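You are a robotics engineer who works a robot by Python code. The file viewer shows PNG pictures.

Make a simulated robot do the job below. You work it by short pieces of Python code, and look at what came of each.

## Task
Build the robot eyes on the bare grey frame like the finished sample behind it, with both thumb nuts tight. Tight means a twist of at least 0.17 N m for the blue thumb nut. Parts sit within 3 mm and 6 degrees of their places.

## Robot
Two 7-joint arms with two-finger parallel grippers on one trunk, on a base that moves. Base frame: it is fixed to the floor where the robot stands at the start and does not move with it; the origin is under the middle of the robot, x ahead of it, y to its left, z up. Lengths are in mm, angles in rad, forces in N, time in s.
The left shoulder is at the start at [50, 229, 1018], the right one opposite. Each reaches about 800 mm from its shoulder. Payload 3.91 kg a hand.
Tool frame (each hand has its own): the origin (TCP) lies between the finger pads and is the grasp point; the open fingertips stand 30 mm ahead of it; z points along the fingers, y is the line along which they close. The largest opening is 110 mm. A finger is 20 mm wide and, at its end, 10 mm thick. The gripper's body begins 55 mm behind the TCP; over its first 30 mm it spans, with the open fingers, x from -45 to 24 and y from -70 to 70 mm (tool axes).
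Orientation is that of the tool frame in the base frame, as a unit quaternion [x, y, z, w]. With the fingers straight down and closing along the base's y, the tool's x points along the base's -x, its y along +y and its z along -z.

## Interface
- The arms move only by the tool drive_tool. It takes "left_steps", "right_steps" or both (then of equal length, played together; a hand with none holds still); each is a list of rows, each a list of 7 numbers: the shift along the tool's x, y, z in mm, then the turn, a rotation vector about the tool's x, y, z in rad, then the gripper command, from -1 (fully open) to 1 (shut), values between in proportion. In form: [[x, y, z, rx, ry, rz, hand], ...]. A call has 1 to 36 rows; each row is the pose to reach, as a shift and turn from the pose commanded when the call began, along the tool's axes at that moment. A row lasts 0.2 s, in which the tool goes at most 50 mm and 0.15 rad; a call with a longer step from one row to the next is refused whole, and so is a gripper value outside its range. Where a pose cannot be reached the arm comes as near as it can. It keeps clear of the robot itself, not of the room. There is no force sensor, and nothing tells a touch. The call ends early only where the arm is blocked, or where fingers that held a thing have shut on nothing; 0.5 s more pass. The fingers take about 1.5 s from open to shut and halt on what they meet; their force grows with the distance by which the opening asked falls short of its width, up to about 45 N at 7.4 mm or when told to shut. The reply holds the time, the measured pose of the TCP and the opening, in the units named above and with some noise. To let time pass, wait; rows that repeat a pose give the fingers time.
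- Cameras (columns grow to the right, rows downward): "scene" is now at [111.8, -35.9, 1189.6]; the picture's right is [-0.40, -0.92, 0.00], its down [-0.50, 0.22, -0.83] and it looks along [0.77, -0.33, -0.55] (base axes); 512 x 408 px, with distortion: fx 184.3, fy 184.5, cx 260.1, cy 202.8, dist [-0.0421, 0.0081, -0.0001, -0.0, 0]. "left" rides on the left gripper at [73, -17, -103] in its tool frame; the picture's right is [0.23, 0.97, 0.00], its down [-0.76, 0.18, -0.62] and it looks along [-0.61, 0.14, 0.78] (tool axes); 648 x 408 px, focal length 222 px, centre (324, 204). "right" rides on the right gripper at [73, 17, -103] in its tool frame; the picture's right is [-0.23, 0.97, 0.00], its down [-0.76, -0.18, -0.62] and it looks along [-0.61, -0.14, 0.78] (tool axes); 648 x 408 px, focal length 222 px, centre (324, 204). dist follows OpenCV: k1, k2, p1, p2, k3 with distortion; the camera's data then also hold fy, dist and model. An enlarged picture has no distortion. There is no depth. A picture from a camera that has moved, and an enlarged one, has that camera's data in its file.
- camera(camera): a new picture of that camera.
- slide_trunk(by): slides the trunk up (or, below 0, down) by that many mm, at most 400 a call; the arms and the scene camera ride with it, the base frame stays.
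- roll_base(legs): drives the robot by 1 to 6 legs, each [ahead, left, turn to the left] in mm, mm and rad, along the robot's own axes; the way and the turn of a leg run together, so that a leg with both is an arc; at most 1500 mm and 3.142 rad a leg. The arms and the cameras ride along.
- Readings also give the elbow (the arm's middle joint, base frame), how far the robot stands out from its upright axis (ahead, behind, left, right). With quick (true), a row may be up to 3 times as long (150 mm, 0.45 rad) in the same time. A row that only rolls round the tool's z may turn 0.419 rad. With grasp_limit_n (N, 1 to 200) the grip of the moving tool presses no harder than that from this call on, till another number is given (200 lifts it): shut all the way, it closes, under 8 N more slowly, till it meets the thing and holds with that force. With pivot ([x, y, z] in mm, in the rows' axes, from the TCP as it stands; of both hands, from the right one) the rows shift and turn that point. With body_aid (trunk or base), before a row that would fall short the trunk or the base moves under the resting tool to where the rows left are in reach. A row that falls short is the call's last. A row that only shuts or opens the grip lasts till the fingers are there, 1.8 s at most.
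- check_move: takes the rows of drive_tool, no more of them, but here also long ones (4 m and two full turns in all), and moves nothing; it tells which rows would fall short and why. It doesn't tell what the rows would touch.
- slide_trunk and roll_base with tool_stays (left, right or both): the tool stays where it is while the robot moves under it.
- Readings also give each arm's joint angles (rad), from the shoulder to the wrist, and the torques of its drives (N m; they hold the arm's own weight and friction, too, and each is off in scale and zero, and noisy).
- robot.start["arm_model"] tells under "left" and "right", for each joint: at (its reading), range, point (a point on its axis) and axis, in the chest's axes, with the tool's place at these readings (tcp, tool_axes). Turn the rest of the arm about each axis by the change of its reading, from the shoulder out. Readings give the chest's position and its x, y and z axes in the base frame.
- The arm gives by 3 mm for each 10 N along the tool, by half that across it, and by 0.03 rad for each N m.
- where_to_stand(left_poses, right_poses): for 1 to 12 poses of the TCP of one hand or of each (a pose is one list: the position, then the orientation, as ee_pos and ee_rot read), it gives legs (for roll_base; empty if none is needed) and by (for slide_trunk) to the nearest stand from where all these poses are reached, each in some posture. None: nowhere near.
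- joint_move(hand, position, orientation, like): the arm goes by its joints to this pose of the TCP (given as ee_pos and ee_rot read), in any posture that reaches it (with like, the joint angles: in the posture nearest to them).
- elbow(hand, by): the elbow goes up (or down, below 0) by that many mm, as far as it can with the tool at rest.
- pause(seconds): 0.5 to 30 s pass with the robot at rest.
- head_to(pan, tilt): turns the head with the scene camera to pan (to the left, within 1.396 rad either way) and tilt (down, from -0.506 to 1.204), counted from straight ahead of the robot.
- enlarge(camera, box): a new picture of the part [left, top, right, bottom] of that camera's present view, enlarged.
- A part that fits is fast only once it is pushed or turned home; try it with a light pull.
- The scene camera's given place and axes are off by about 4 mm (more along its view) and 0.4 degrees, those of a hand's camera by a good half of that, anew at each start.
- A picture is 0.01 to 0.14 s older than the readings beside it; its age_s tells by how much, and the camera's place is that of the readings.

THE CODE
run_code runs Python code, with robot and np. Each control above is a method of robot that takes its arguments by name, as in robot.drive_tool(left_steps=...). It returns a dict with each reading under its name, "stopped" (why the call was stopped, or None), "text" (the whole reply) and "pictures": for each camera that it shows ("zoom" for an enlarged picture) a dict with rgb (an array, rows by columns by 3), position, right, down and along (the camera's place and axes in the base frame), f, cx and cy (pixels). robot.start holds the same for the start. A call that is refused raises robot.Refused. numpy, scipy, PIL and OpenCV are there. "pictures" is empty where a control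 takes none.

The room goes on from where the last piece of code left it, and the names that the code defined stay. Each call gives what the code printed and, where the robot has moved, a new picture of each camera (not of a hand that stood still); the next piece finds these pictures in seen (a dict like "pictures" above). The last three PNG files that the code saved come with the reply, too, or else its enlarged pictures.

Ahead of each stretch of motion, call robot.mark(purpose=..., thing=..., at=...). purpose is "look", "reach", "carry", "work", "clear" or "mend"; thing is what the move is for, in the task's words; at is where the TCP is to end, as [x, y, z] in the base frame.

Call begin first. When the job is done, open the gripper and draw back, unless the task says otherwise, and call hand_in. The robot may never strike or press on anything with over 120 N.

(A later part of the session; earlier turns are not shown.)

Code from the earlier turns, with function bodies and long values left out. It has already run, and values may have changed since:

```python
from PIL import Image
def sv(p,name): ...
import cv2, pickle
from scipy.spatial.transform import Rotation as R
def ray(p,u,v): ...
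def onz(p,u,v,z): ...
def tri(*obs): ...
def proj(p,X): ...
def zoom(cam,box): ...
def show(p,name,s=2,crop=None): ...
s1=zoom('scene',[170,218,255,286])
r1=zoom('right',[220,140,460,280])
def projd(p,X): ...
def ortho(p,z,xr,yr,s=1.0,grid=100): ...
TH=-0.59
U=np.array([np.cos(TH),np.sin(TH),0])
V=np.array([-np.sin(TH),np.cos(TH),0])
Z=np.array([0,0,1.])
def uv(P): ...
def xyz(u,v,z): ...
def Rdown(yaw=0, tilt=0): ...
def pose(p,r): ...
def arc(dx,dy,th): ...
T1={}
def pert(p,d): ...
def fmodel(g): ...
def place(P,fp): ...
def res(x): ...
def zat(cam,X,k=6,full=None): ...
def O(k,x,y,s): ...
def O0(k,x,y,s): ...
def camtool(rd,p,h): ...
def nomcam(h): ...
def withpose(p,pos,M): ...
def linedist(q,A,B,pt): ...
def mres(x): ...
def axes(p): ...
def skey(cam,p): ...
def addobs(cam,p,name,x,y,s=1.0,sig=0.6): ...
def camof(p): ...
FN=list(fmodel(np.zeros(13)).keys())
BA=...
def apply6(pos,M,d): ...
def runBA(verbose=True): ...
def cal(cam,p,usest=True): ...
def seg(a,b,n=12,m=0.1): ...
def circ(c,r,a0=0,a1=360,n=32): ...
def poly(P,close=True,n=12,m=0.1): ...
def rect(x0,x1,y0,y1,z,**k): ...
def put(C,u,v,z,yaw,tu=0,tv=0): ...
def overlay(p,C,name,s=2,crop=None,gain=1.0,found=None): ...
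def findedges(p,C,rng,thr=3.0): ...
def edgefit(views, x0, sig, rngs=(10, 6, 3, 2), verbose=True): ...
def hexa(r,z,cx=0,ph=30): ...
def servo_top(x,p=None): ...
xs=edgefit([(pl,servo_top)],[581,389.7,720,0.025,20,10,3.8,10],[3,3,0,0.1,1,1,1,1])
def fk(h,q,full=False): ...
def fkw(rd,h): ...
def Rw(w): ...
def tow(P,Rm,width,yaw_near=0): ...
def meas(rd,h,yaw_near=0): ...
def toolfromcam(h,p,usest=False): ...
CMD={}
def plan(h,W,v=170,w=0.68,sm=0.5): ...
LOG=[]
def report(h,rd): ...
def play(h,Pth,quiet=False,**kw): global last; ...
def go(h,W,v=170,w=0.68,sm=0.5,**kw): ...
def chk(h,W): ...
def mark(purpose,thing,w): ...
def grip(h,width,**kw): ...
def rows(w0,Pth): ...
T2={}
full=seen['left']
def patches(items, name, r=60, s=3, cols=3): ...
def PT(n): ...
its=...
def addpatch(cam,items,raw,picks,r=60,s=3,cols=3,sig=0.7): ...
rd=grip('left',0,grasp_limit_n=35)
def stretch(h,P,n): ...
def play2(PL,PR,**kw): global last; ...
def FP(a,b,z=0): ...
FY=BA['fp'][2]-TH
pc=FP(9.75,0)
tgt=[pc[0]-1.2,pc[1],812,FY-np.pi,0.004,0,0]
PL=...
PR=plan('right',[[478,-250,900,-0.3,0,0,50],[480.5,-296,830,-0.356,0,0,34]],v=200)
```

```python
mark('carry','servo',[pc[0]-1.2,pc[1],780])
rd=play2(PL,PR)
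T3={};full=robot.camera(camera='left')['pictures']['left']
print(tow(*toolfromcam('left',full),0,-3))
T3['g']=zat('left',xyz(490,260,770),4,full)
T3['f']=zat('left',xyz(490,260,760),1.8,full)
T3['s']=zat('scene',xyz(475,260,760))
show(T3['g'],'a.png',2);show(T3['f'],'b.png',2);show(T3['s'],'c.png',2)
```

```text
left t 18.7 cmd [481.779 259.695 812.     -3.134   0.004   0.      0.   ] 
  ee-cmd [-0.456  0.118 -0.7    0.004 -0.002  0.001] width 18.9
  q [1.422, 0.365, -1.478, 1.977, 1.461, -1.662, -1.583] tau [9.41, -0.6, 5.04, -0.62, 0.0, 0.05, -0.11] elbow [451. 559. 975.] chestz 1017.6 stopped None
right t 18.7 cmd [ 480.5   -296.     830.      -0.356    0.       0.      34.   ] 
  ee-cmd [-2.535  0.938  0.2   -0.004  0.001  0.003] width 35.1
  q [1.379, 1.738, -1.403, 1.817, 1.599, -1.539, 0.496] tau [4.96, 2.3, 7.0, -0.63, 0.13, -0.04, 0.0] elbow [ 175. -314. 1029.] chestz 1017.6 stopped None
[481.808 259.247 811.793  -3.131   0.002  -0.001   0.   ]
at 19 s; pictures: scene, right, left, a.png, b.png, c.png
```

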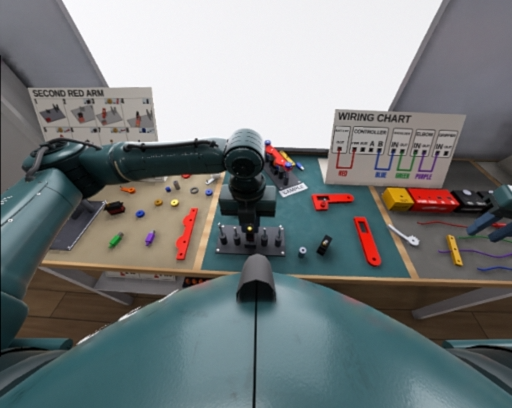

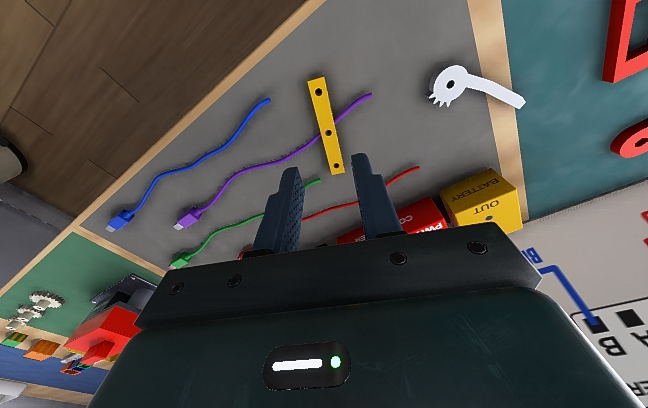

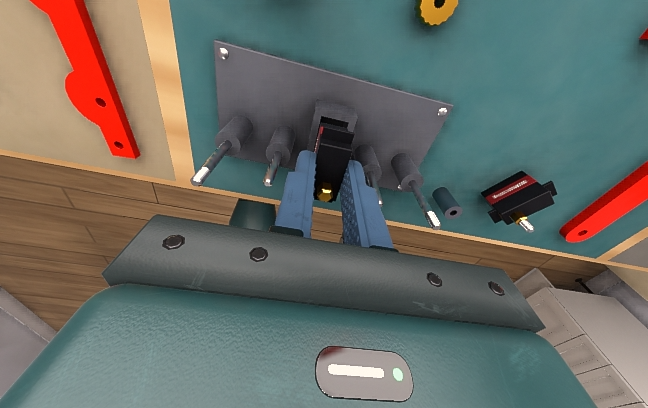

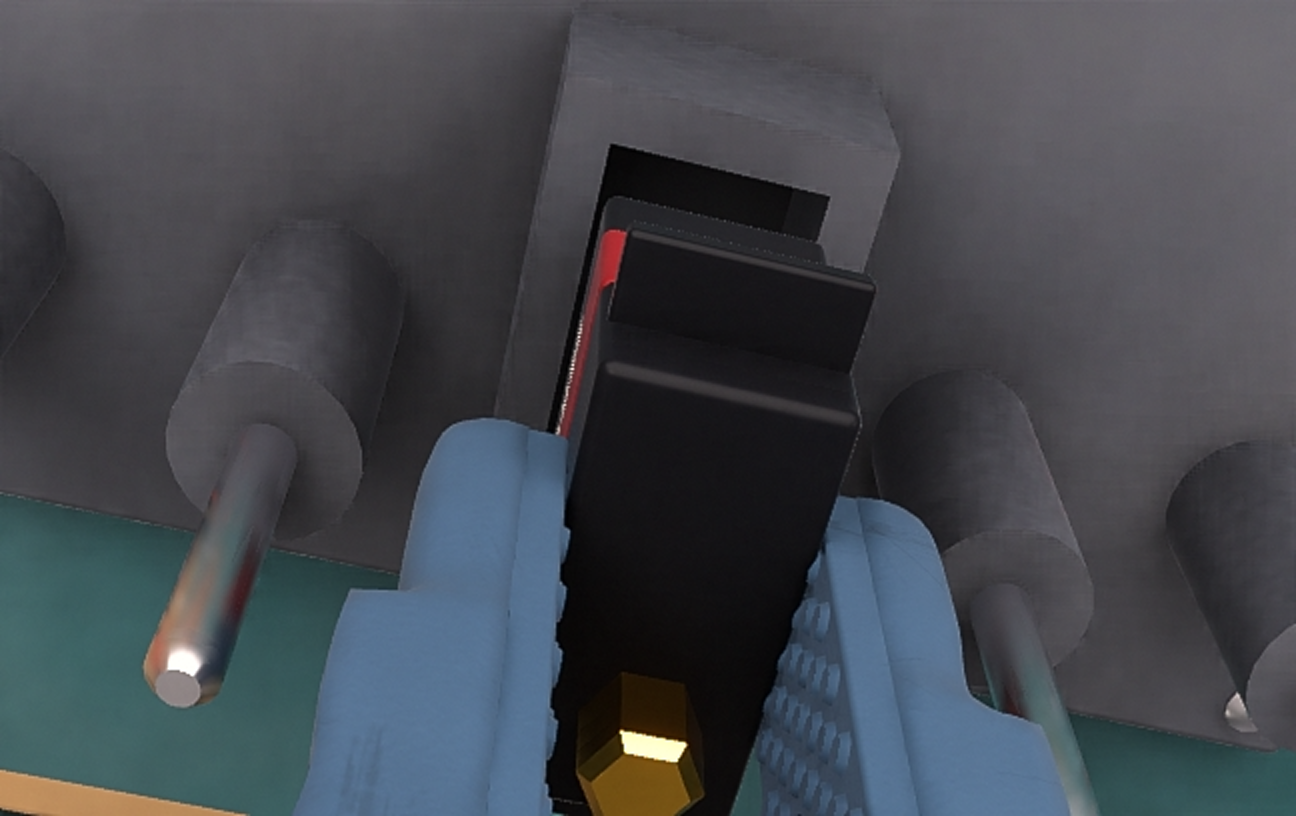

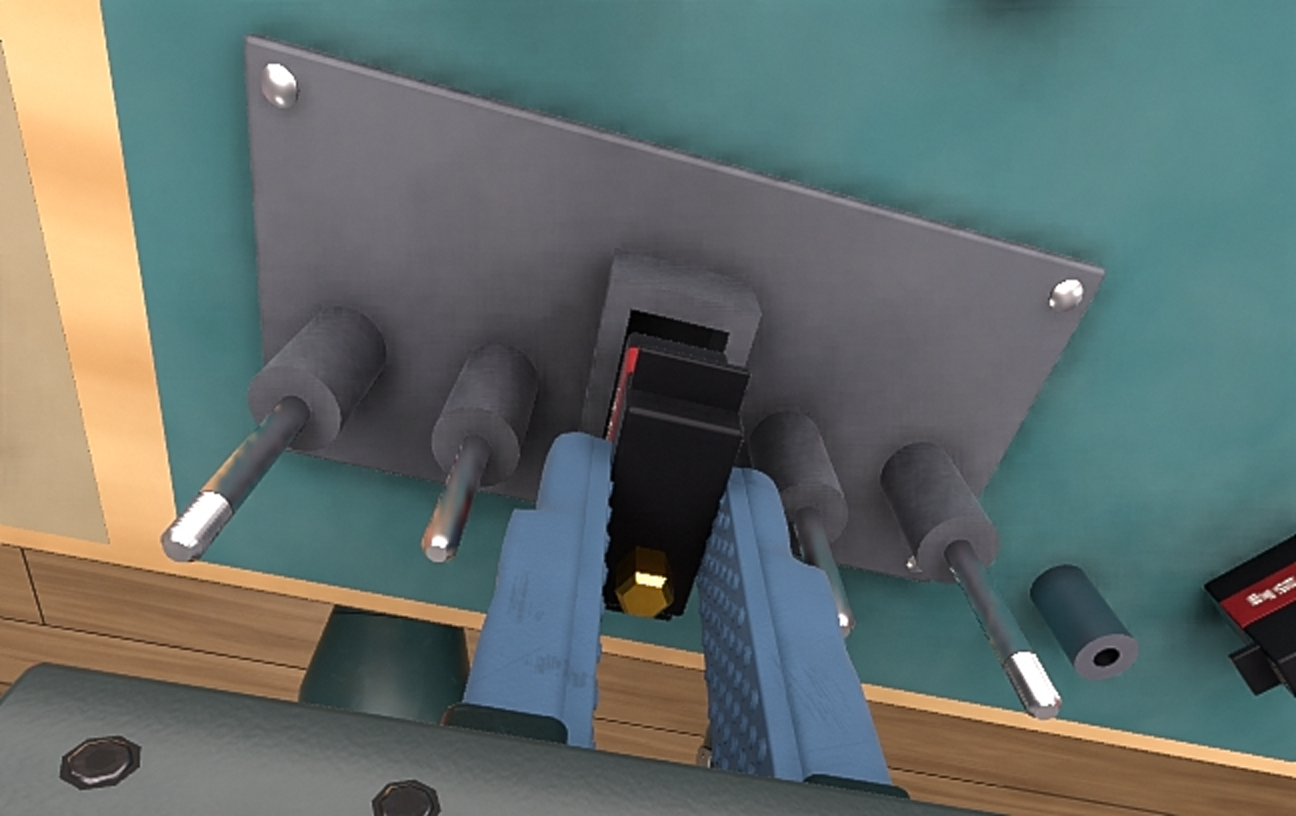

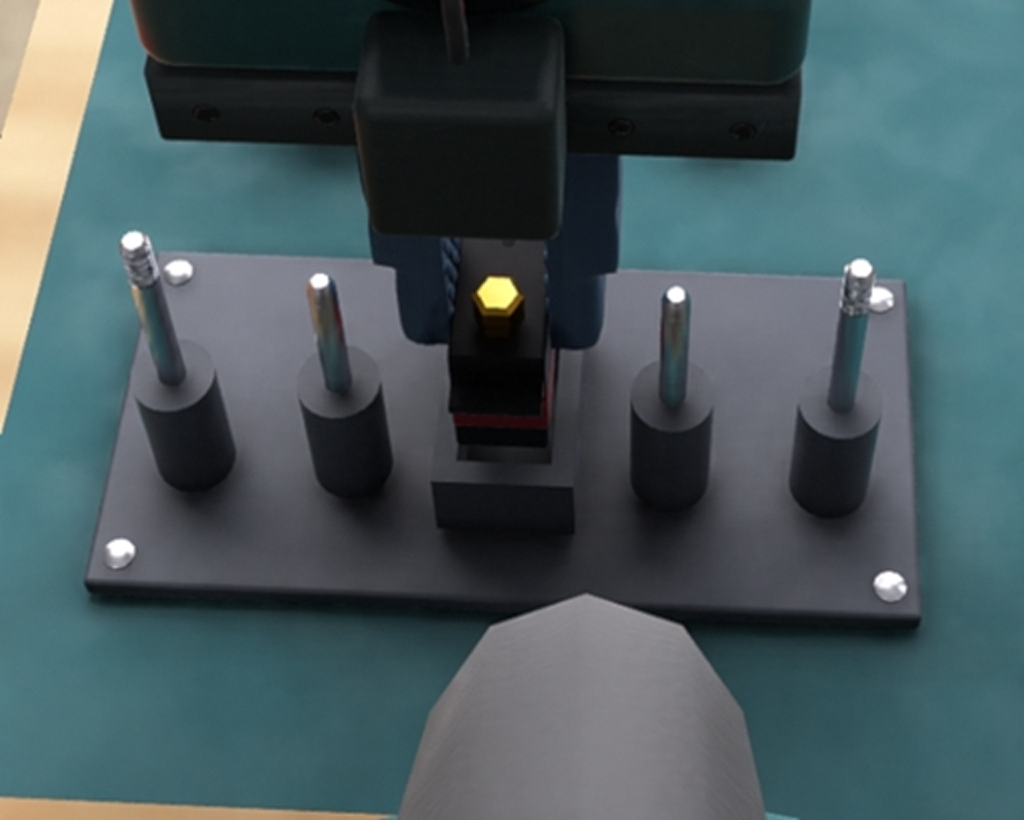

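```python
for k,xy in dict(sBL=(280,86),sBR=(1067,294),tL=(178,549),eL=(437,553),tR=(1046,711),spacerR=(1107,657)).items(): addobs('left',T3['f'],k,*xy,2,0.9 if k[:2]=='sB' else 0.6)
for k,xy in dict(eL=(178,688),iBL=(611,143),iBR=(829,196),oBR=(900,153)).items(): addobs('left',T3['g'],k,*xy,2)
for k,xy in dict(sFL=(119,553),sFR=(890,586),sBL=(178,272),sBR=(880,299),tL=(133,240),eL=(320,280),eR=(676,293),tR=(860,268),oFL=(432,482),oFR=(575,486),iFL=(457,461),iFR=(551,463)).items(): addobs('scene',T3['s'],k,*xy,2)
addobs('right',r1,'spacerR',299.5,149,1);addobs('scene',s1,'spacerR',468,259,1);addobs('scene',T1['all'],'spacerR',663,633,2.2)
addobs('left',T3['f'],'shaft3',644,599,2);addobs('scene',T3['s'],'shaft3',498,293,2)
runBA();print(uv(PT('shaft3')),uv(PT('spacerR')));print(tow(*toolfromcam('left',T3['g'],True),0,-3))
def sil(p,c,r,z0,z1,n=8):
    c=np.array([c[0],c[1],0.]);d=p['position']-c;d[2]=0;D=np.linalg.norm(d);a=np.arctan2(d[1],d[0]);b=np.arccos(min(r/D,1))
    return [seg(c+[r*np.cos(a+s*b),r*np.sin(a+s*b),z0],c+[r*np.cos(a+s*b),r*np.sin(a+s*b),z1],n,0.0) for s in(1,-1)]
def nearang(p,c): d=p['position']-c;return np.degrees(np.arctan2(d[1],d[0]))
def fcurves(x,p,parts='plate pocket posts pins'):
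    # x: du,dv,dz,dyaw, post r, post top, pin r, pocket half w, front, back, top z, plate z, stud r
    o=FP(0,0);C=[];a=(o[0]+x[0],o[1]+x[1],x[2],BA['fp'][2]-TH+x[3])
    if 'pocket' in parts: C+=put(rect(x[8],x[9],-x[7],x[7],x[10]),*a)
    for b in(-72,-36,36,72):
        c=put([np.array([[0,b,0.]])],*a)[0][0];na=nearang(p,c)
        if 'posts' in parts: C+=sil(p,c,x[4],729+x[2],760+x[2])+[circ(c+[0,0,x[5]],x[4],n=20),circ(c+[0,0,x[11]],x[4],na-70,na+70,8)]
        if 'pins' in parts: C+=sil(p,c,x[6] if abs(b)<50 else x[12],766+x[2],795+x[2])
    return C
pg,pf,ps=cal('left',T3['g']),cal('left',T3['f']),cal('scene',T3['s'])
XF=edgefit([(pg,fcurves),(pf,fcurves),(ps,fcurves),(cal('scene',T1['sF']),fcurves),(cal('right',T1['rF']),fcurves)],[0,0,0,0,9,762,3,10.3,-10.3,30.3,747.3,725,3],[1,1,0,.01,1,1,1,1,1,1,1,1,1],rngs=(4,3,2))
def servo_c(x,p):
    cl=(R.from_euler('z',TH+x[3]).inv()).apply(p['position']-xyz(*x[:3]));sx=np.sign(cl[0]);e=0.25
    C=[seg((sx*(20-e),-9,e),(sx*(20-e),9,e)),seg((-sx*(20-e),-9,36-e),(-sx*(20-e),9,36-e),6)]+hexa(4.03,x[6],10)
    for sy in(1,-1):
        vis=cl[1]*sy>10
        C+=[seg((sx*19,sy*10,0.8 if vis else 35.2),(sx*3,sy*10,0.8 if vis else 35.2))]
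        if not vis: C+=[seg((sx*19.6,sy*9.9,1),(sx*19.6,sy*9.9,9),6)]
    return put(C,*x[:6])
xv=edgefit([(pg,servo_c),(pf,servo_c),(ps,servo_c)],[483,259.5,757,FY+np.pi,0,0,44.7],[2,2,2,.02,.004,.004,0.5],rngs=(6,4,2,2))
print('pocket',FP(0,0)+[XF[0]+(XF[8]+XF[9])/2,XF[1]+0.08,0],BA['fp'][2]-TH+XF[3]+np.pi)
overlay(pg,servo_c(xv,pg)+fcurves(XF,pg),'a.png',2,gain=1.5);overlay(ps,servo_c(xv,ps)+fcurves(XF,ps),'b.png',4,crop=(130,110,380,290),gain=1.7)
```

```text
cost 47.5 n 211
scene [ 1.319  0.131 -3.852] [-0.415  0.1    0.024] sd [0.702 0.926 0.99 ]
left [-1.127 -2.001  2.684] [ 0.193 -0.128  0.144] sd [0.213 0.332 0.633]
right [ 4.496 -0.836  0.353] [ 0.118 -0.076 -0.144] sd [0.215 0.343 0.666]
g [ 84.889 -25.021  48.939 725.72   71.886 812.025  35.918 800.221  15.375 -15.396  35.245 747.123   5.122] 
fp [473.446 259.558   0.   ] -0.5818798682892243 [0.343 0.307 0.001] fg [ 9.72  55.462 29.941]
[472.066 259.489 800.056] [447.207 127.346 751.159]
[481.473 259.535 811.594  -3.131   0.002  -0.002   0.   ]
fit [ -0.142   0.009   0.     -0.001   8.937 761.172   2.925  10.298 -10.278  30.243 747.222 725.132   2.915] inl 1066 / 1184 med 0.26
fit [482.201 259.564 755.026   3.165  -0.002  -0.004  45.448] inl 194 / 219 med 0.26
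pocket [483.287 259.647   0.   ] 3.1488687057928173
at 19 s; pictures: a.png, b.png
```

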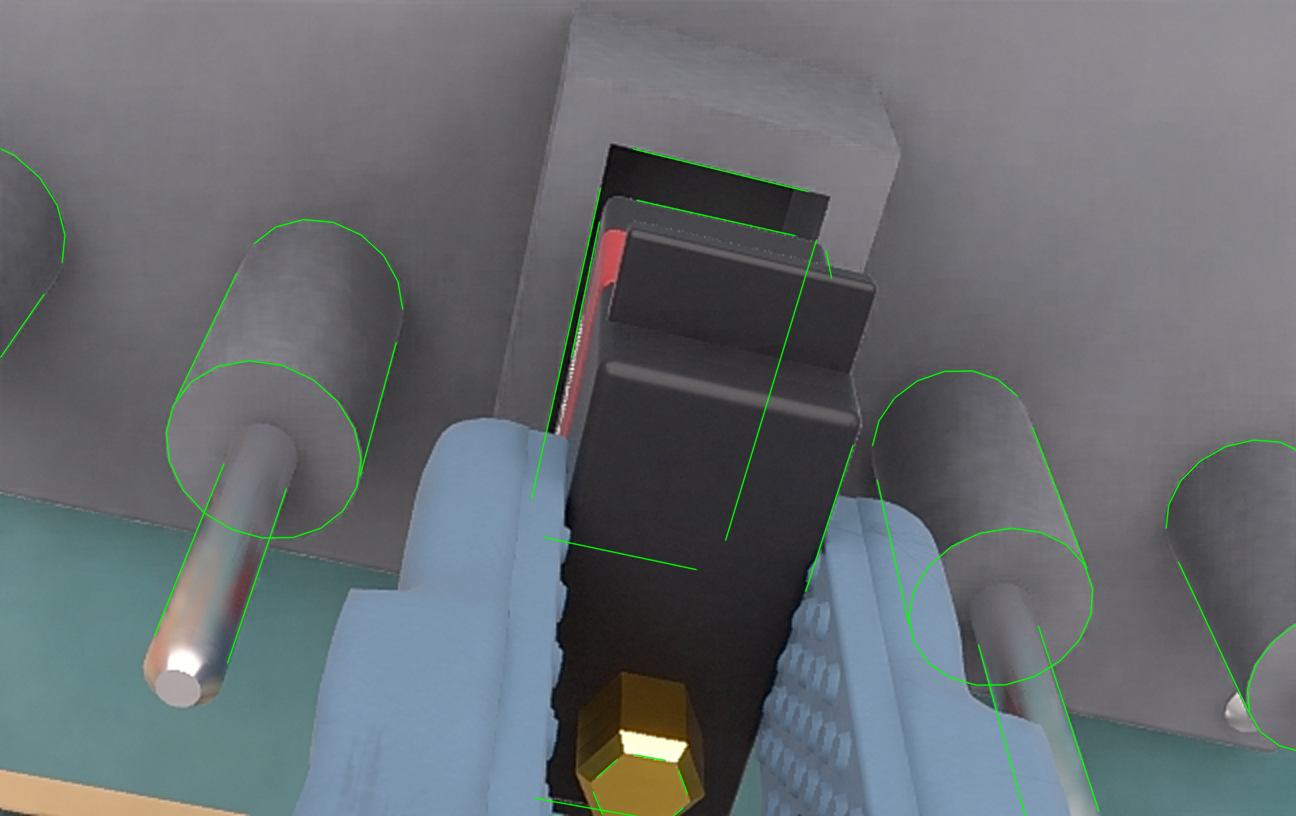

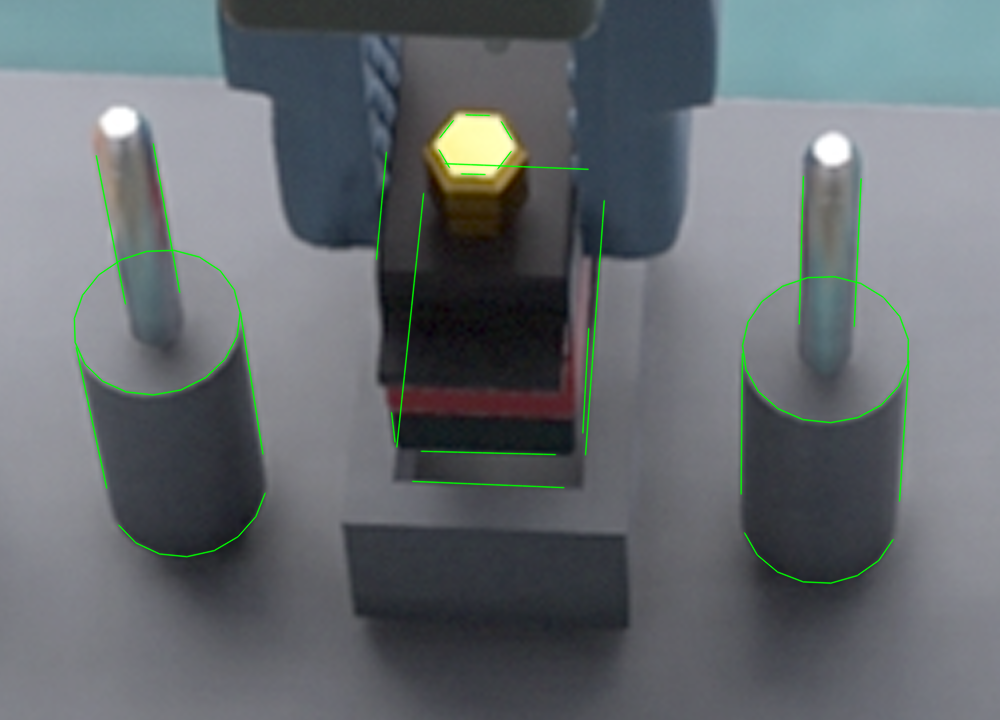

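```python
for k in('sv','g0','g1'):
    p=cal('left',T2[k]);x=edgefit([(p,servo_c)],[581.3,389.8-(k=='g1'),719.6,0.009,0,0,45.2],[2,2,2,.02,0,0,0.5],rngs=(8,4,2,2))
    print('   tool yaw',tow(*toolfromcam('left',T2[k],True),0))
x=edgefit([(pg,servo_c)],[482.2,259.5,755,FY+np.pi,0,0,45.2],[2,2,2,.02,0,0,0.5],rngs=(6,4,2,2))
x=edgefit([(ps,servo_c)],[482.2,259.5,755,FY+np.pi,0,0,45.2],[2,2,0,.02,0,0,0.5],rngs=(3,2,2))
a=ortho(pg,755.3,(490,600),(-100,10),9,1000);b=ortho(pg,747.2,(490,600),(-100,10),9,1000)
def orthouv(p,z,c,r,s):
    us=c[0]+np.arange(r,-r,-1/s);vs=c[1]+np.arange(r,-r,-1/s);Vv,Uu=np.meshgrid(vs,us)
    P=Uu[...,None]*U+Vv[...,None]*V+z*Z;q=(projd(p,P)-0.5).astype(np.float32)
    im=cv2.remap(p['rgb'],q[...,0],q[...,1],cv2.INTER_CUBIC);return (255*(im/255.)**0.6).astype(np.uint8)
def drawuv(im,C,c,r,s,col=(0,255,0)):
    for k in C:
        q=np.c_[(c[1]+r-k@V)*s,(c[0]+r-k@U)*s];cv2.polylines(im,[np.round(q*16).astype(np.int32)],False,col,1,cv2.LINE_AA,4)
    return im
pk=put(rect(-20.27,20.27,-10.3,10.3,0,m=0),483.29,259.65,0,0.0073)
Image.fromarray(np.hstack([drawuv(orthouv(p,z,(483,260),26,12),pk,(483,260),26,12)[:,100:-100] for p,z in((pg,747.2),(pg,755.3),(ps,755.3))])).save('a.png')
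```

```text
Traceback (most recent call last):
  File "code27", line 3, in <module>
    p=cal('left',T2[k]);x=edgefit([(p,servo_c)],[581.3,389.8-(k=='g1'),719.6,0.009,0,0,45.2],[2,2,2,.02,0,0,0.5],rngs=(8,4,2,2))
                          ~~~~~~~^^^^^^^^^^^^^^^^^^^^^^^^^^^^^^^^^^^^^^^^^^^^^^^^^^^^^^^^^^^^^^^^^^^^^^^^^^^^^^^^^^^^^^^^^^^^^^^
  File "code20", line 48, in edgefit
    s=least_squares(f,x[fr],loss='cauchy',f_scale=max(0.6,rng/4),x_scale='jac');x[fr]=s.x
  File "code20", line 46, in f
    out.append((((proj(p,np.concatenate(fn(xx,p)))-F)*N).sum(1))[ok])
                  ~~~~~~~~~~~~~~~~~~~~~~~~~~~~~~~~^~
ValueError: operands could not be broadcast together with shapes (84,2) (78,2)
at 19 s; pictures: none, as the robot has not moved
```

```python
def servo_c(x,p):
    cl=(R.from_euler('z',TH+x[3]).inv()).apply(p['position']-xyz(*x[:3]));sx=np.sign(cl[0]);e=0.25
    C=[seg((sx*(20-e),-9,e),(sx*(20-e),9,e)),seg((-sx*(20-e),-9,36-e),(-sx*(20-e),9,36-e),6)]+hexa(4.03,x[6],10)
    for sy in(1,-1):
        vis=cl[1]*sy>0
        C+=[seg((sx*19,sy*10,0.8 if vis else 35.2),(sx*3,sy*10,0.8 if vis else 35.2))]
        if not vis: C+=[seg((sx*19.6,sy*9.9,1),(sx*19.6,sy*9.9,9),6)]
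    return put(C,*x[:6])
for k in('sv','g0','g1'):
    p=cal('left',T2[k]);x=edgefit([(p,servo_c)],[581.3,389.8-(k=='g1'),719.6,0.009,0,0,45.2],[2,2,2,.02,0,0,0.5],rngs=(8,4,2,2))
    print('   tool yaw',tow(*toolfromcam('left',T2[k],True),0))
x=edgefit([(pg,servo_c)],[482.2,259.5,755,FY+np.pi,0,0,45.2],[2,2,2,.02,0,0,0.5],rngs=(6,4,2,2))
x=edgefit([(ps,servo_c)],[482.2,259.5,755,FY+np.pi,0,0,45.2],[2,2,0,.02,0,0,0.5],rngs=(3,2,2))
def orthouv(p,z,c,r,s):
    us=c[0]+np.arange(r,-r,-1/s);vs=c[1]+np.arange(r,-r,-1/s);Vv,Uu=np.meshgrid(vs,us)
    P=Uu[...,None]*U+Vv[...,None]*V+z*Z;q=(projd(p,P)-0.5).astype(np.float32)
    im=cv2.remap(p['rgb'],q[...,0],q[...,1],cv2.INTER_CUBIC);return (255*(im/255.)**0.6).astype(np.uint8)
def drawuv(im,C,c,r,s,col=(0,255,0)):
    for k in C:
        q=np.c_[(c[1]+r-k@V)*s,(c[0]+r-k@U)*s];cv2.polylines(im,[np.round(q*16).astype(np.int32)],False,col,1,cv2.LINE_AA,4)
    return im
pk=put(rect(-20.27,20.27,-10.3,10.3,0,m=0),483.29,259.65,0,0.0073)
Image.fromarray(np.hstack([drawuv(orthouv(p,z,(483,260),26,12),pk,(483,260),26,12)[:,100:-100] for p,z in((pg,747.2),(pg,755.3),(ps,755.3))])).save('a.png')
```

```text
fit [581.885 389.843 718.915   0.021   0.      0.     45.557] inl 52 / 60 med 0.24
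   tool yaw [579.535 390.062 804.824   0.011  -0.006   0.002   0.   ]
fit [581.654 389.951 720.459   0.04    0.      0.     43.915] inl 56 / 66 med 0.25
   tool yaw [582.698 389.395 775.006   0.011   0.004   0.001   0.   ]
fit [582.84  389.625 716.479   0.007   0.      0.     46.276] inl 58 / 73 med 0.47
   tool yaw [582.606 389.375 775.031   0.01    0.004   0.      0.   ]
fit [481.88  259.554 754.178   3.159   0.      0.     46.081] inl 61 / 69 med 0.22
fit [482.31  259.667 755.      3.157   0.      0.     44.912] inl 69 / 76 med 0.27
at 19 s; pictures: a.png
```

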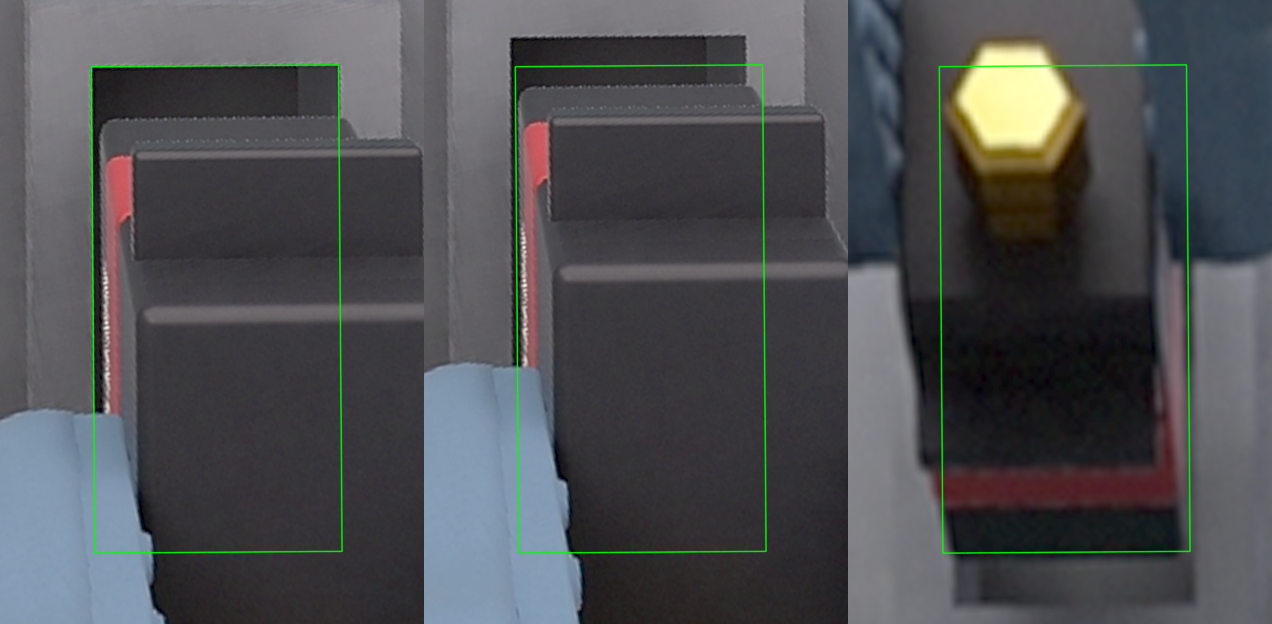

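```python
def rel(h,d,**kw):
    w=CMD[h].copy();w[:len(d)]+=d;return go(h,[w],**kw)
def locate(cam,pics,parts='pocket posts pins',rngs=(10,5,3,2),verbose=True):
    # refine one station's pose on the frame's edges; returns calibrated pictures
    base=[cal(cam,p,False) for p in pics];pos,M=base[0]['position'],axes(base[0])
    def fn(x,p):
        p2,M2=apply6(pos,M,x)
        return [(c-p2)@M2@M.T+pos for c in fcurves(XF,p,parts)]
    x=edgefit([(p,fn) for p in base],np.zeros(6),[.6,.6,.6,.0008,.0008,.0008],rngs=rngs,verbose=verbose)
    return [withpose(p,*apply6(pos,M,x)) for p in base]
def toolof(h,pc_):
    p0,M0=apply6(*nomcam(h),BA['mount'][h]);Rt=axes(pc_)@M0.T
    return tow(pc_['position']-Rt@p0,R.from_matrix(Rt),0,CMD[h][3])
def look(h,X,k=4,k2=1.8,**kw):
    full=robot.camera(camera=h)['pictures'][h]
    a,b=locate(h,[zat(h,X,k,full),zat(h,xyz(480,260,765),k2,full)],**kw);print('tool',toolof(h,a),'vs cmd',(toolof(h,a)-CMD[h])[:6]);return a,b
def looks(X=None,**kw): return locate('scene',[zat('scene',xyz(478,260,765) if X is None else X)],rngs=(5,3,2),**kw)[0]
print(toolof('left',pg))
rd=rel('left',[1.1,0.05,-6.0,-0.005],v=30,sm=0.3)
pg,pf=look('left',xyz(490,260,765));ps=looks()
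xv=edgefit([(pg,servo_c),(pf,servo_c),(ps,servo_c)],[483.3,259.6,749,FY+np.pi,0,0,45.3],[2,2,2,.02,.004,.004,0.2],rngs=(6,4,2,2))
Image.fromarray(np.hstack([drawuv(orthouv(p,z,(483,260),26,12),pk,(483,260),26,12)[:,100:-100] for p,z in((pg,747.2),(pg,xv[2]+.3),(ps,xv[2]+.3))])).save('a.png')
```

```text
[481.473 259.535 811.594  -3.131   0.002  -0.002   0.   ]
left t 19.6 cmd [482.879 259.745 806.     -3.139   0.004   0.      0.   ] 
  ee-cmd [-0.141 -0.428 -0.3    0.001 -0.004  0.   ] width 18.9
  q [1.415, 0.365, -1.485, 1.967, 1.45, -1.655, -1.602] tau [8.72, -1.2, 5.4, -0.96, 0.02, -0.02, -0.23] elbow [454. 556. 973.] chestz 1017.6 stopped None
fit [ 0.394  1.087 -0.651 -0.    -0.001  0.001] inl 316 / 372 med 0.25
tool [484.021 259.655 807.187  -3.139   0.002  -0.002   0.   ] vs cmd [ 1.142 -0.09   1.187 -0.    -0.002 -0.002]
fit [-0.128 -0.144  0.037  0.    -0.     0.   ] inl 248 / 277 med 0.24
fit [485.078 259.674 750.55    3.156  -0.002  -0.009  45.734] inl 198 / 229 med 0.25
at 20 s; pictures: scene, left, a.png
```

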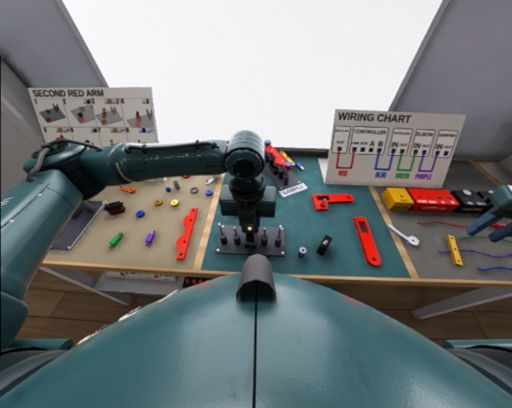

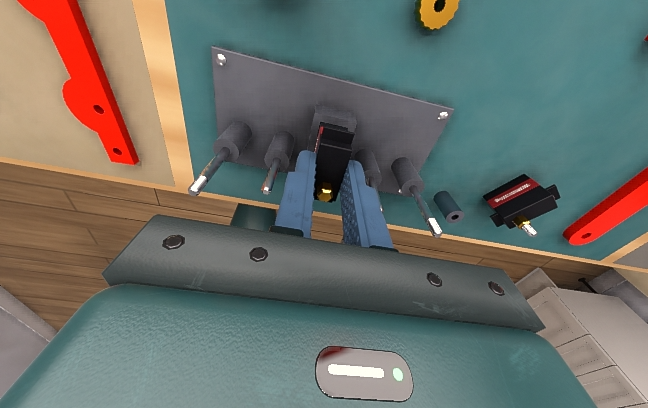

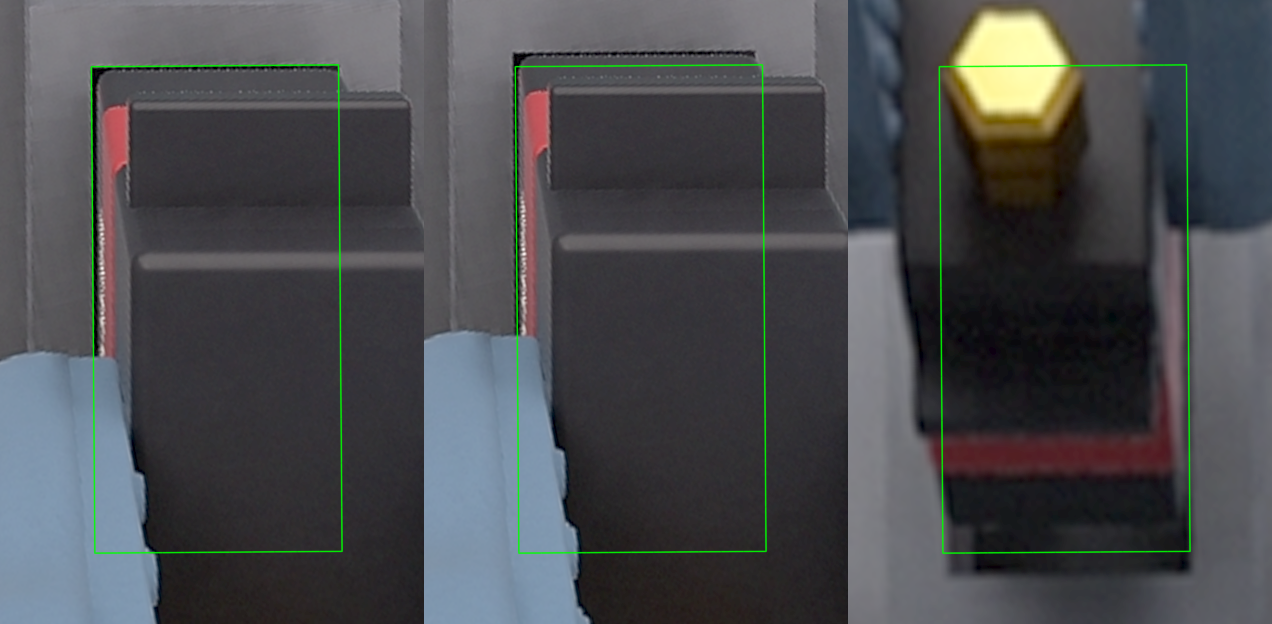

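```python
def fkuv(rd,h,yn=None): 
    P,A=fkw(rd,h);return tow(P,R.from_matrix(A),0,CMD[h][3] if yn is None else yn)
for h,c,r_ in LOG:
    if h=='left': print(c[:6],(fkuv(r_,h,c[3])-c)[:6],(meas(r_,h,c[3])-c)[:6],r_['chest position'],r_['chest axes'][0],r_['trunk travel left (down, up)'])
for i in range(2):
    full=robot.camera(camera='left')['pictures']['left'];print(tow(*toolfromcam('left',full),0,-3),full['age_s'])
pg,pf=look('left',xyz(490,260,765))
```

```text
[581.1  389.8  806.     0.01   0.     0.  ] [-2.283  1.369 -2.428  0.003 -0.005  0.003] [-1.133 -0.517 -2.2    0.002 -0.006  0.   ] [227.9, 110.9, 1016.8] [0.8605, -0.5094, 0.0] [-238.0, 265.0]
[582.    389.7   776.3     0.009   0.004   0.   ] [-0.304  0.068 -1.351  0.003  0.001  0.001] [ 0.686 -0.883 -0.4    0.001 -0.     0.001] [227.9, 110.9, 1016.8] [0.8605, -0.5094, 0.0] [-238.0, 265.0]
[582.    389.7   776.3     0.009   0.004   0.   ] [-0.105 -0.256 -1.35   0.003  0.002 -0.   ] [ 0.547 -0.856 -0.4    0.001 -0.     0.001] [227.9, 110.9, 1016.8] [0.8605, -0.5094, 0.0] [-238.0, 265.0]
[481.779 259.695 812.     -3.134   0.004   0.   ] [-0.912 -0.003 -1.624  0.006 -0.001 -0.   ] [-0.456  0.118 -0.7    0.004 -0.002  0.001] [228.2, 109.9, 1017.6] [0.8605, -0.5094, 0.0] [-238.0, 265.0]
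[482.879 259.745 806.     -3.139   0.004   0.   ] [ 0.66   0.083 -0.275  0.002 -0.002 -0.001] [-0.141 -0.428 -0.3    0.001 -0.004  0.   ] [228.2, 109.9, 1017.6] [0.8605, -0.5094, -0.0001] [-238.0, 265.0]
[484.416 260.008 805.985  -3.137   0.002  -0.002   0.   ] 0.022
[484.416 260.008 805.985  -3.137   0.002  -0.002   0.   ] 0.022
fit [ 0.442  1.09  -0.649 -0.    -0.002  0.001] inl 316 / 372 med 0.25
tool [484.021 259.643 807.186  -3.139   0.002  -0.002   0.   ] vs cmd [ 1.142 -0.101  1.186 -0.001 -0.002 -0.002]
at 20 s; pictures: 096_zoom.png, 097_zoom.png
```

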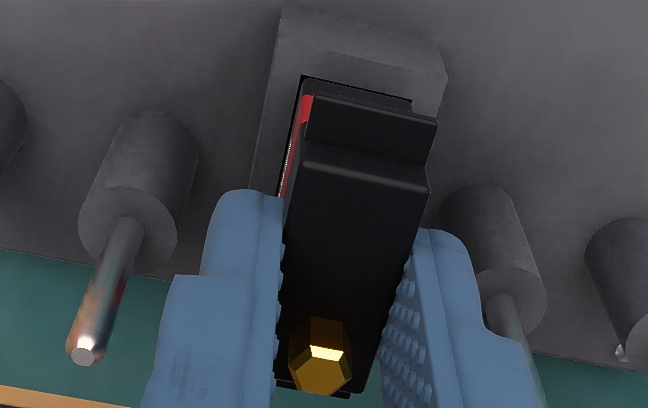

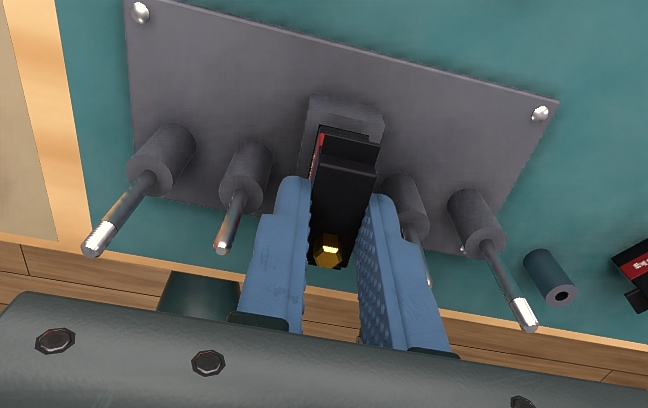

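```python
def report(h,rd):
    m=meas(rd,h,CMD[h][3]);print(h,'t',rd['t'],'cmd',CMD[h],'\n  ee-cmd',(m-CMD[h])[:6],'fk-cmd',(fkuv(rd,h)-CMD[h])[:6],'width',m[6])
    print('  q',rd[h+'_joint angles'],'tau',rd[h+'_joint torques'],'elbow',uv(rd[h+'_elbow']).round(),'chest',rd['chest position'],'stopped',rd['stopped'])
rd=rel('left',[-1.1,0.0,-2.0,-0.002],v=10,sm=0.3)
pg,pf=look('left',xyz(490,260,765));ps=looks()
xv=edgefit([(pg,servo_c),(pf,servo_c),(ps,servo_c)],[483.3,259.6,748.5,FY+np.pi,0,0,45.3],[2,2,2,.02,.004,.004,0.2],rngs=(6,4,2,2))
Image.fromarray(np.hstack([drawuv(orthouv(p,z,(483,260),26,12),pk,(483,260),26,12)[:,100:-100] for p,z in((pg,747.2),(pg,xv[2]+.3),(ps,xv[2]+.3))])).save('a.png')
```

```text
left t 20.4 cmd [481.779 259.745 804.     -3.141   0.004   0.      0.   ] 
  ee-cmd [ 0.015  0.263  1.     0.003 -0.002  0.001] fk-cmd [ 0.415  1.071 -0.264  0.004 -0.    -0.002] width 18.9
  q [1.412, 0.368, -1.489, 1.972, 1.447, -1.653, -1.599] tau [9.38, -0.8, 4.78, -1.24, -0.05, 0.02, -0.12] elbow [452. 558. 971.] chest [228.2, 109.9, 1017.6] stopped None
fit [ 1.032 -1.551  0.063 -0.    -0.002  0.001] inl 311 / 364 med 0.25
tool [482.826 260.582 805.272  -3.14    0.002  -0.002   0.   ] vs cmd [ 1.047  0.837  1.272  0.001 -0.002 -0.002]
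fit [-0.142 -0.144  0.095  0.    -0.     0.   ] inl 245 / 271 med 0.25
fit [482.802 260.45  746.873   3.137  -0.001   0.012  47.19 ] inl 199 / 223 med 0.27
at 20 s; pictures: scene, a.png
```

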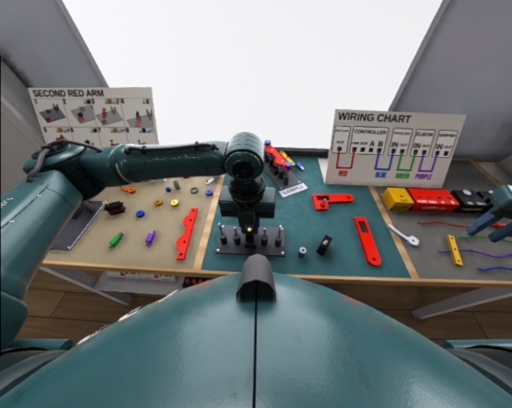

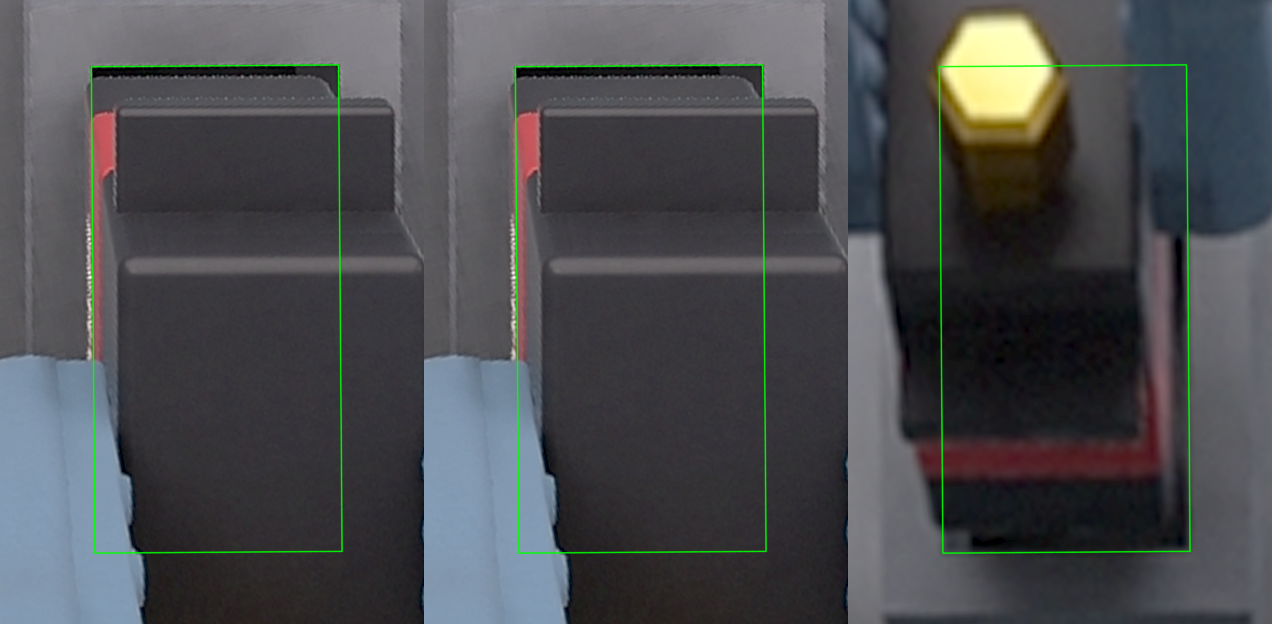

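```python
c=CMD['left'].copy()
rd=go('left',[c+[-0.3,-0.8,-0.8,0,0,0,0],c+[-0.3,-0.85,-4.0,0,0,0,0]],v=6,sm=0.2)
pg,pf=look('left',xyz(490,260,765));ps=looks()
Image.fromarray(np.hstack([drawuv(orthouv(p,z,(483,260),26,12),pk,(483,260),26,12)[:,100:-100] for p,z in((pg,747.2),(ps,747.2))])).save('a.png')
```

```text
left t 21.6 cmd [481.479 258.895 800.     -3.141   0.004   0.      0.   ] 
  ee-cmd [ 0.567 -0.162  1.8    0.001  0.002 -0.   ] fk-cmd [ 1.283  1.002  0.037  0.005  0.002 -0.002] width 18.9
  q [1.405, 0.365, -1.494, 1.965, 1.44, -1.648, -1.602] tau [8.93, -0.85, 4.67, -0.87, -0.17, 0.0, -0.18] elbow [453. 559. 970.] chest [228.1, 110.0, 1017.7] stopped None
fit [ 0.897 -0.853  0.198 -0.    -0.    -0.001] inl 298 / 355 med 0.26
tool [483.159 259.635 801.336  -3.14    0.005  -0.001   0.   ] vs cmd [ 1.68   0.74   1.336  0.001  0.001 -0.001]
fit [-0.118 -0.134  0.091  0.    -0.     0.   ] inl 244 / 274 med 0.25
at 22 s; pictures: scene, left, a.png
```

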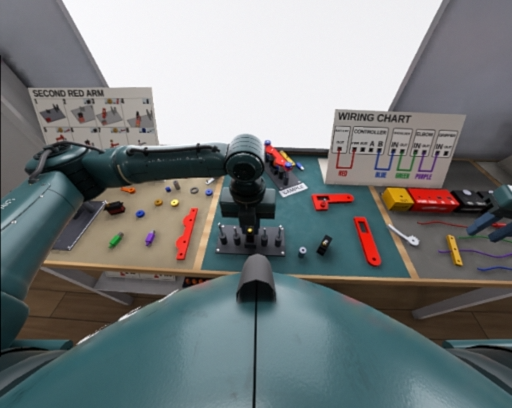

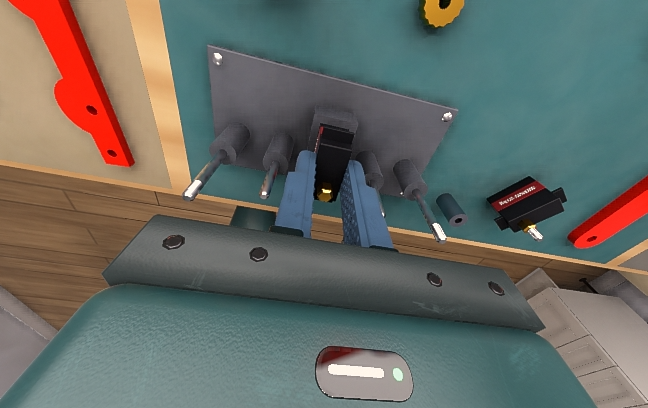

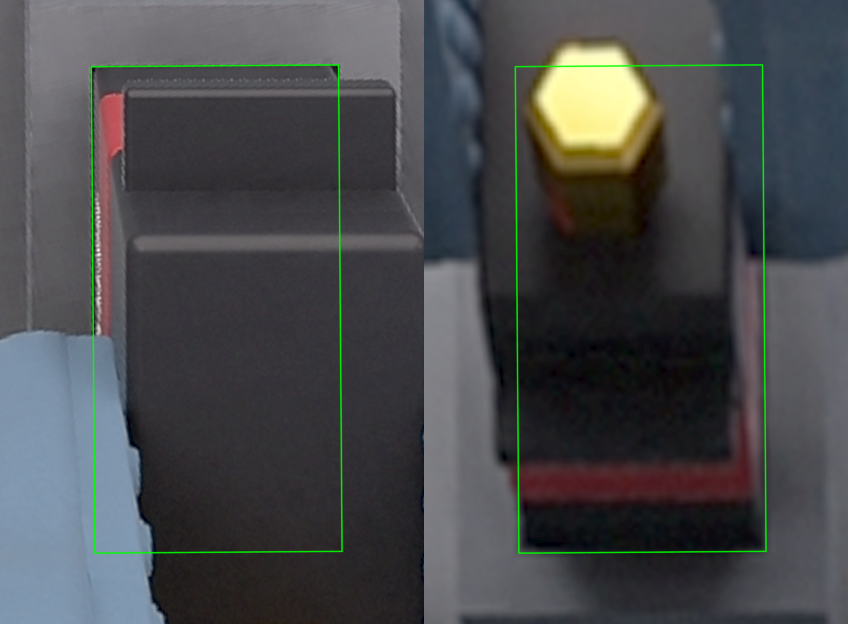

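```python
mark('work','servo',[482,259.6,781])
c=CMD['left'].copy()
rd=go('left',[c+[-0.2,0.2,-18,0,0,0,0],c+[-0.2,0.2,-24,0,0,0,0]],v=[25,12],sm=0.3)
pg,pf=look('left',xyz(490,260,755));ps=looks()
def servo_in(x,p):
    cl=(R.from_euler('z',TH+x[3]).inv()).apply(p['position']-xyz(*x[:3]));sx=np.sign(cl[0]);e=0.25
    return put([seg((-sx*(20-e),-9,36-e),(-sx*(20-e),9,36-e),6)]+hexa(4.03,45,10),*x[:4])
xv=edgefit([(pg,servo_in),(pf,servo_in),(ps,servo_in)],[483.3,259.6,725.1,FY+np.pi],[2,2,2,.01],rngs=(6,4,2,2))
overlay(pg,servo_in(xv,pg),'a.png',1.5,gain=1.5);overlay(ps,servo_in(xv,ps),'b.png',3,crop=(130,110,380,290),gain=1.7)
```

```text
left t 23.3 cmd [481.279 259.095 776.     -3.141   0.004   0.      0.   ] 
  ee-cmd [ 0.96  -0.112  4.7    0.001  0.    -0.001] fk-cmd [ 0.826  0.573  5.022  0.005 -0.001 -0.   ] width 18.9
  q [1.372, 0.367, -1.524, 1.96, 1.393, -1.618, -1.607] tau [5.77, -1.2, 2.1, -1.92, -0.3, 0.4, -0.2] elbow [450. 559. 962.] chest [227.7, 110.3, 1017.9] stopped None
fit [ 0.265  0.    -0.936 -0.    -0.002  0.   ] inl 270 / 327 med 0.26
tool [482.523 259.374 781.737  -3.14    0.003  -0.002   0.   ] vs cmd [ 1.245  0.28   5.737  0.001 -0.001 -0.002]
fit [-0.129 -0.159  0.123  0.     0.     0.   ] inl 232 / 267 med 0.25
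fit [483.137 259.402 725.763   3.148] inl 86 / 104 med 0.25
at 23 s; pictures: scene, left, a.png, b.png
```

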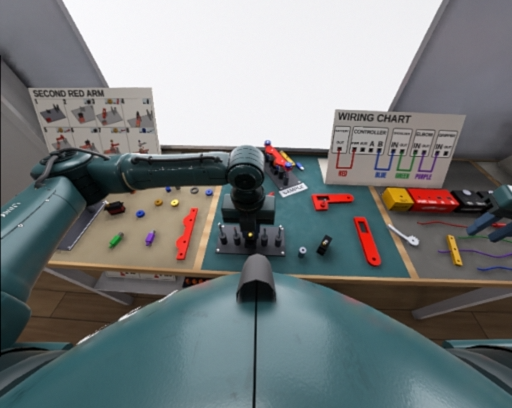

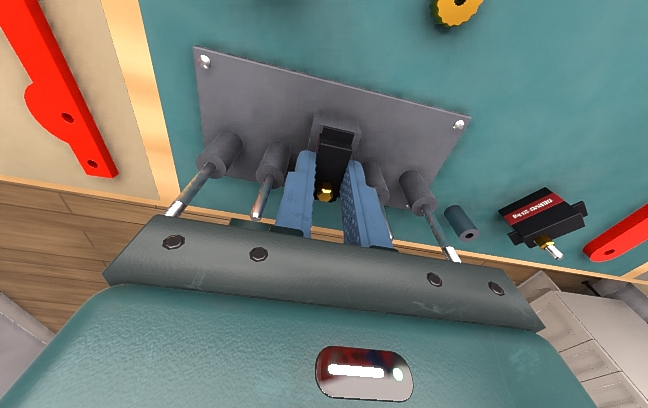

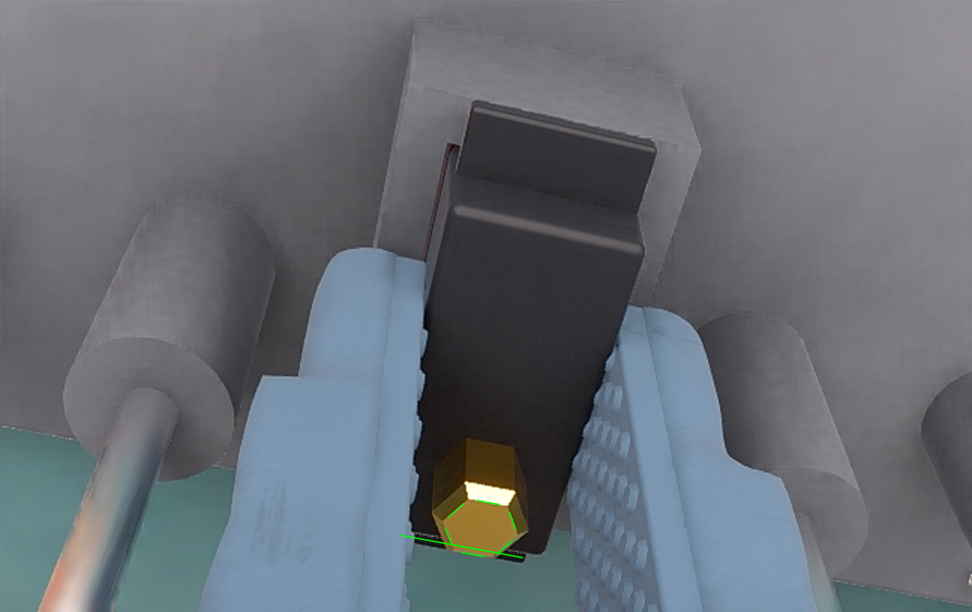

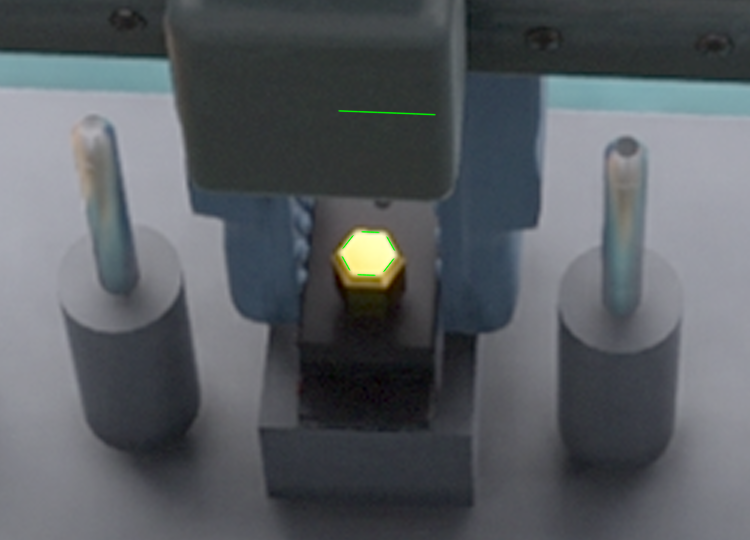

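```python
rd=rel('left',[0,0,6.2],v=20,sm=0.3)
pg,pf=look('left',xyz(490,260,755));show(pg,'a.png',1)
```

```text
left t 24.4 cmd [481.279 259.095 782.2    -3.141   0.004   0.      0.   ] 
  ee-cmd [ 1.379 -1.276  0.9    0.007 -0.005 -0.004] fk-cmd [-0.296 -0.39  -0.609  0.004 -0.001 -0.005] width 18.9
  q [1.375, 0.361, -1.524, 1.963, 1.395, -1.625, -1.599] tau [9.51, -2.7, 5.43, -0.28, 0.15, 0.58, -0.22] elbow [451. 555. 963.] chest [228.4, 109.9, 1017.5] stopped None
fit [ 0.913 -0.78   0.965 -0.003 -0.003  0.001] inl 265 / 320 med 0.27
tool [482.269 258.974 783.063  -3.137   0.002  -0.006   0.   ] vs cmd [ 0.99  -0.12   0.863  0.004 -0.002 -0.006]
at 24 s; pictures: scene, a.png
```

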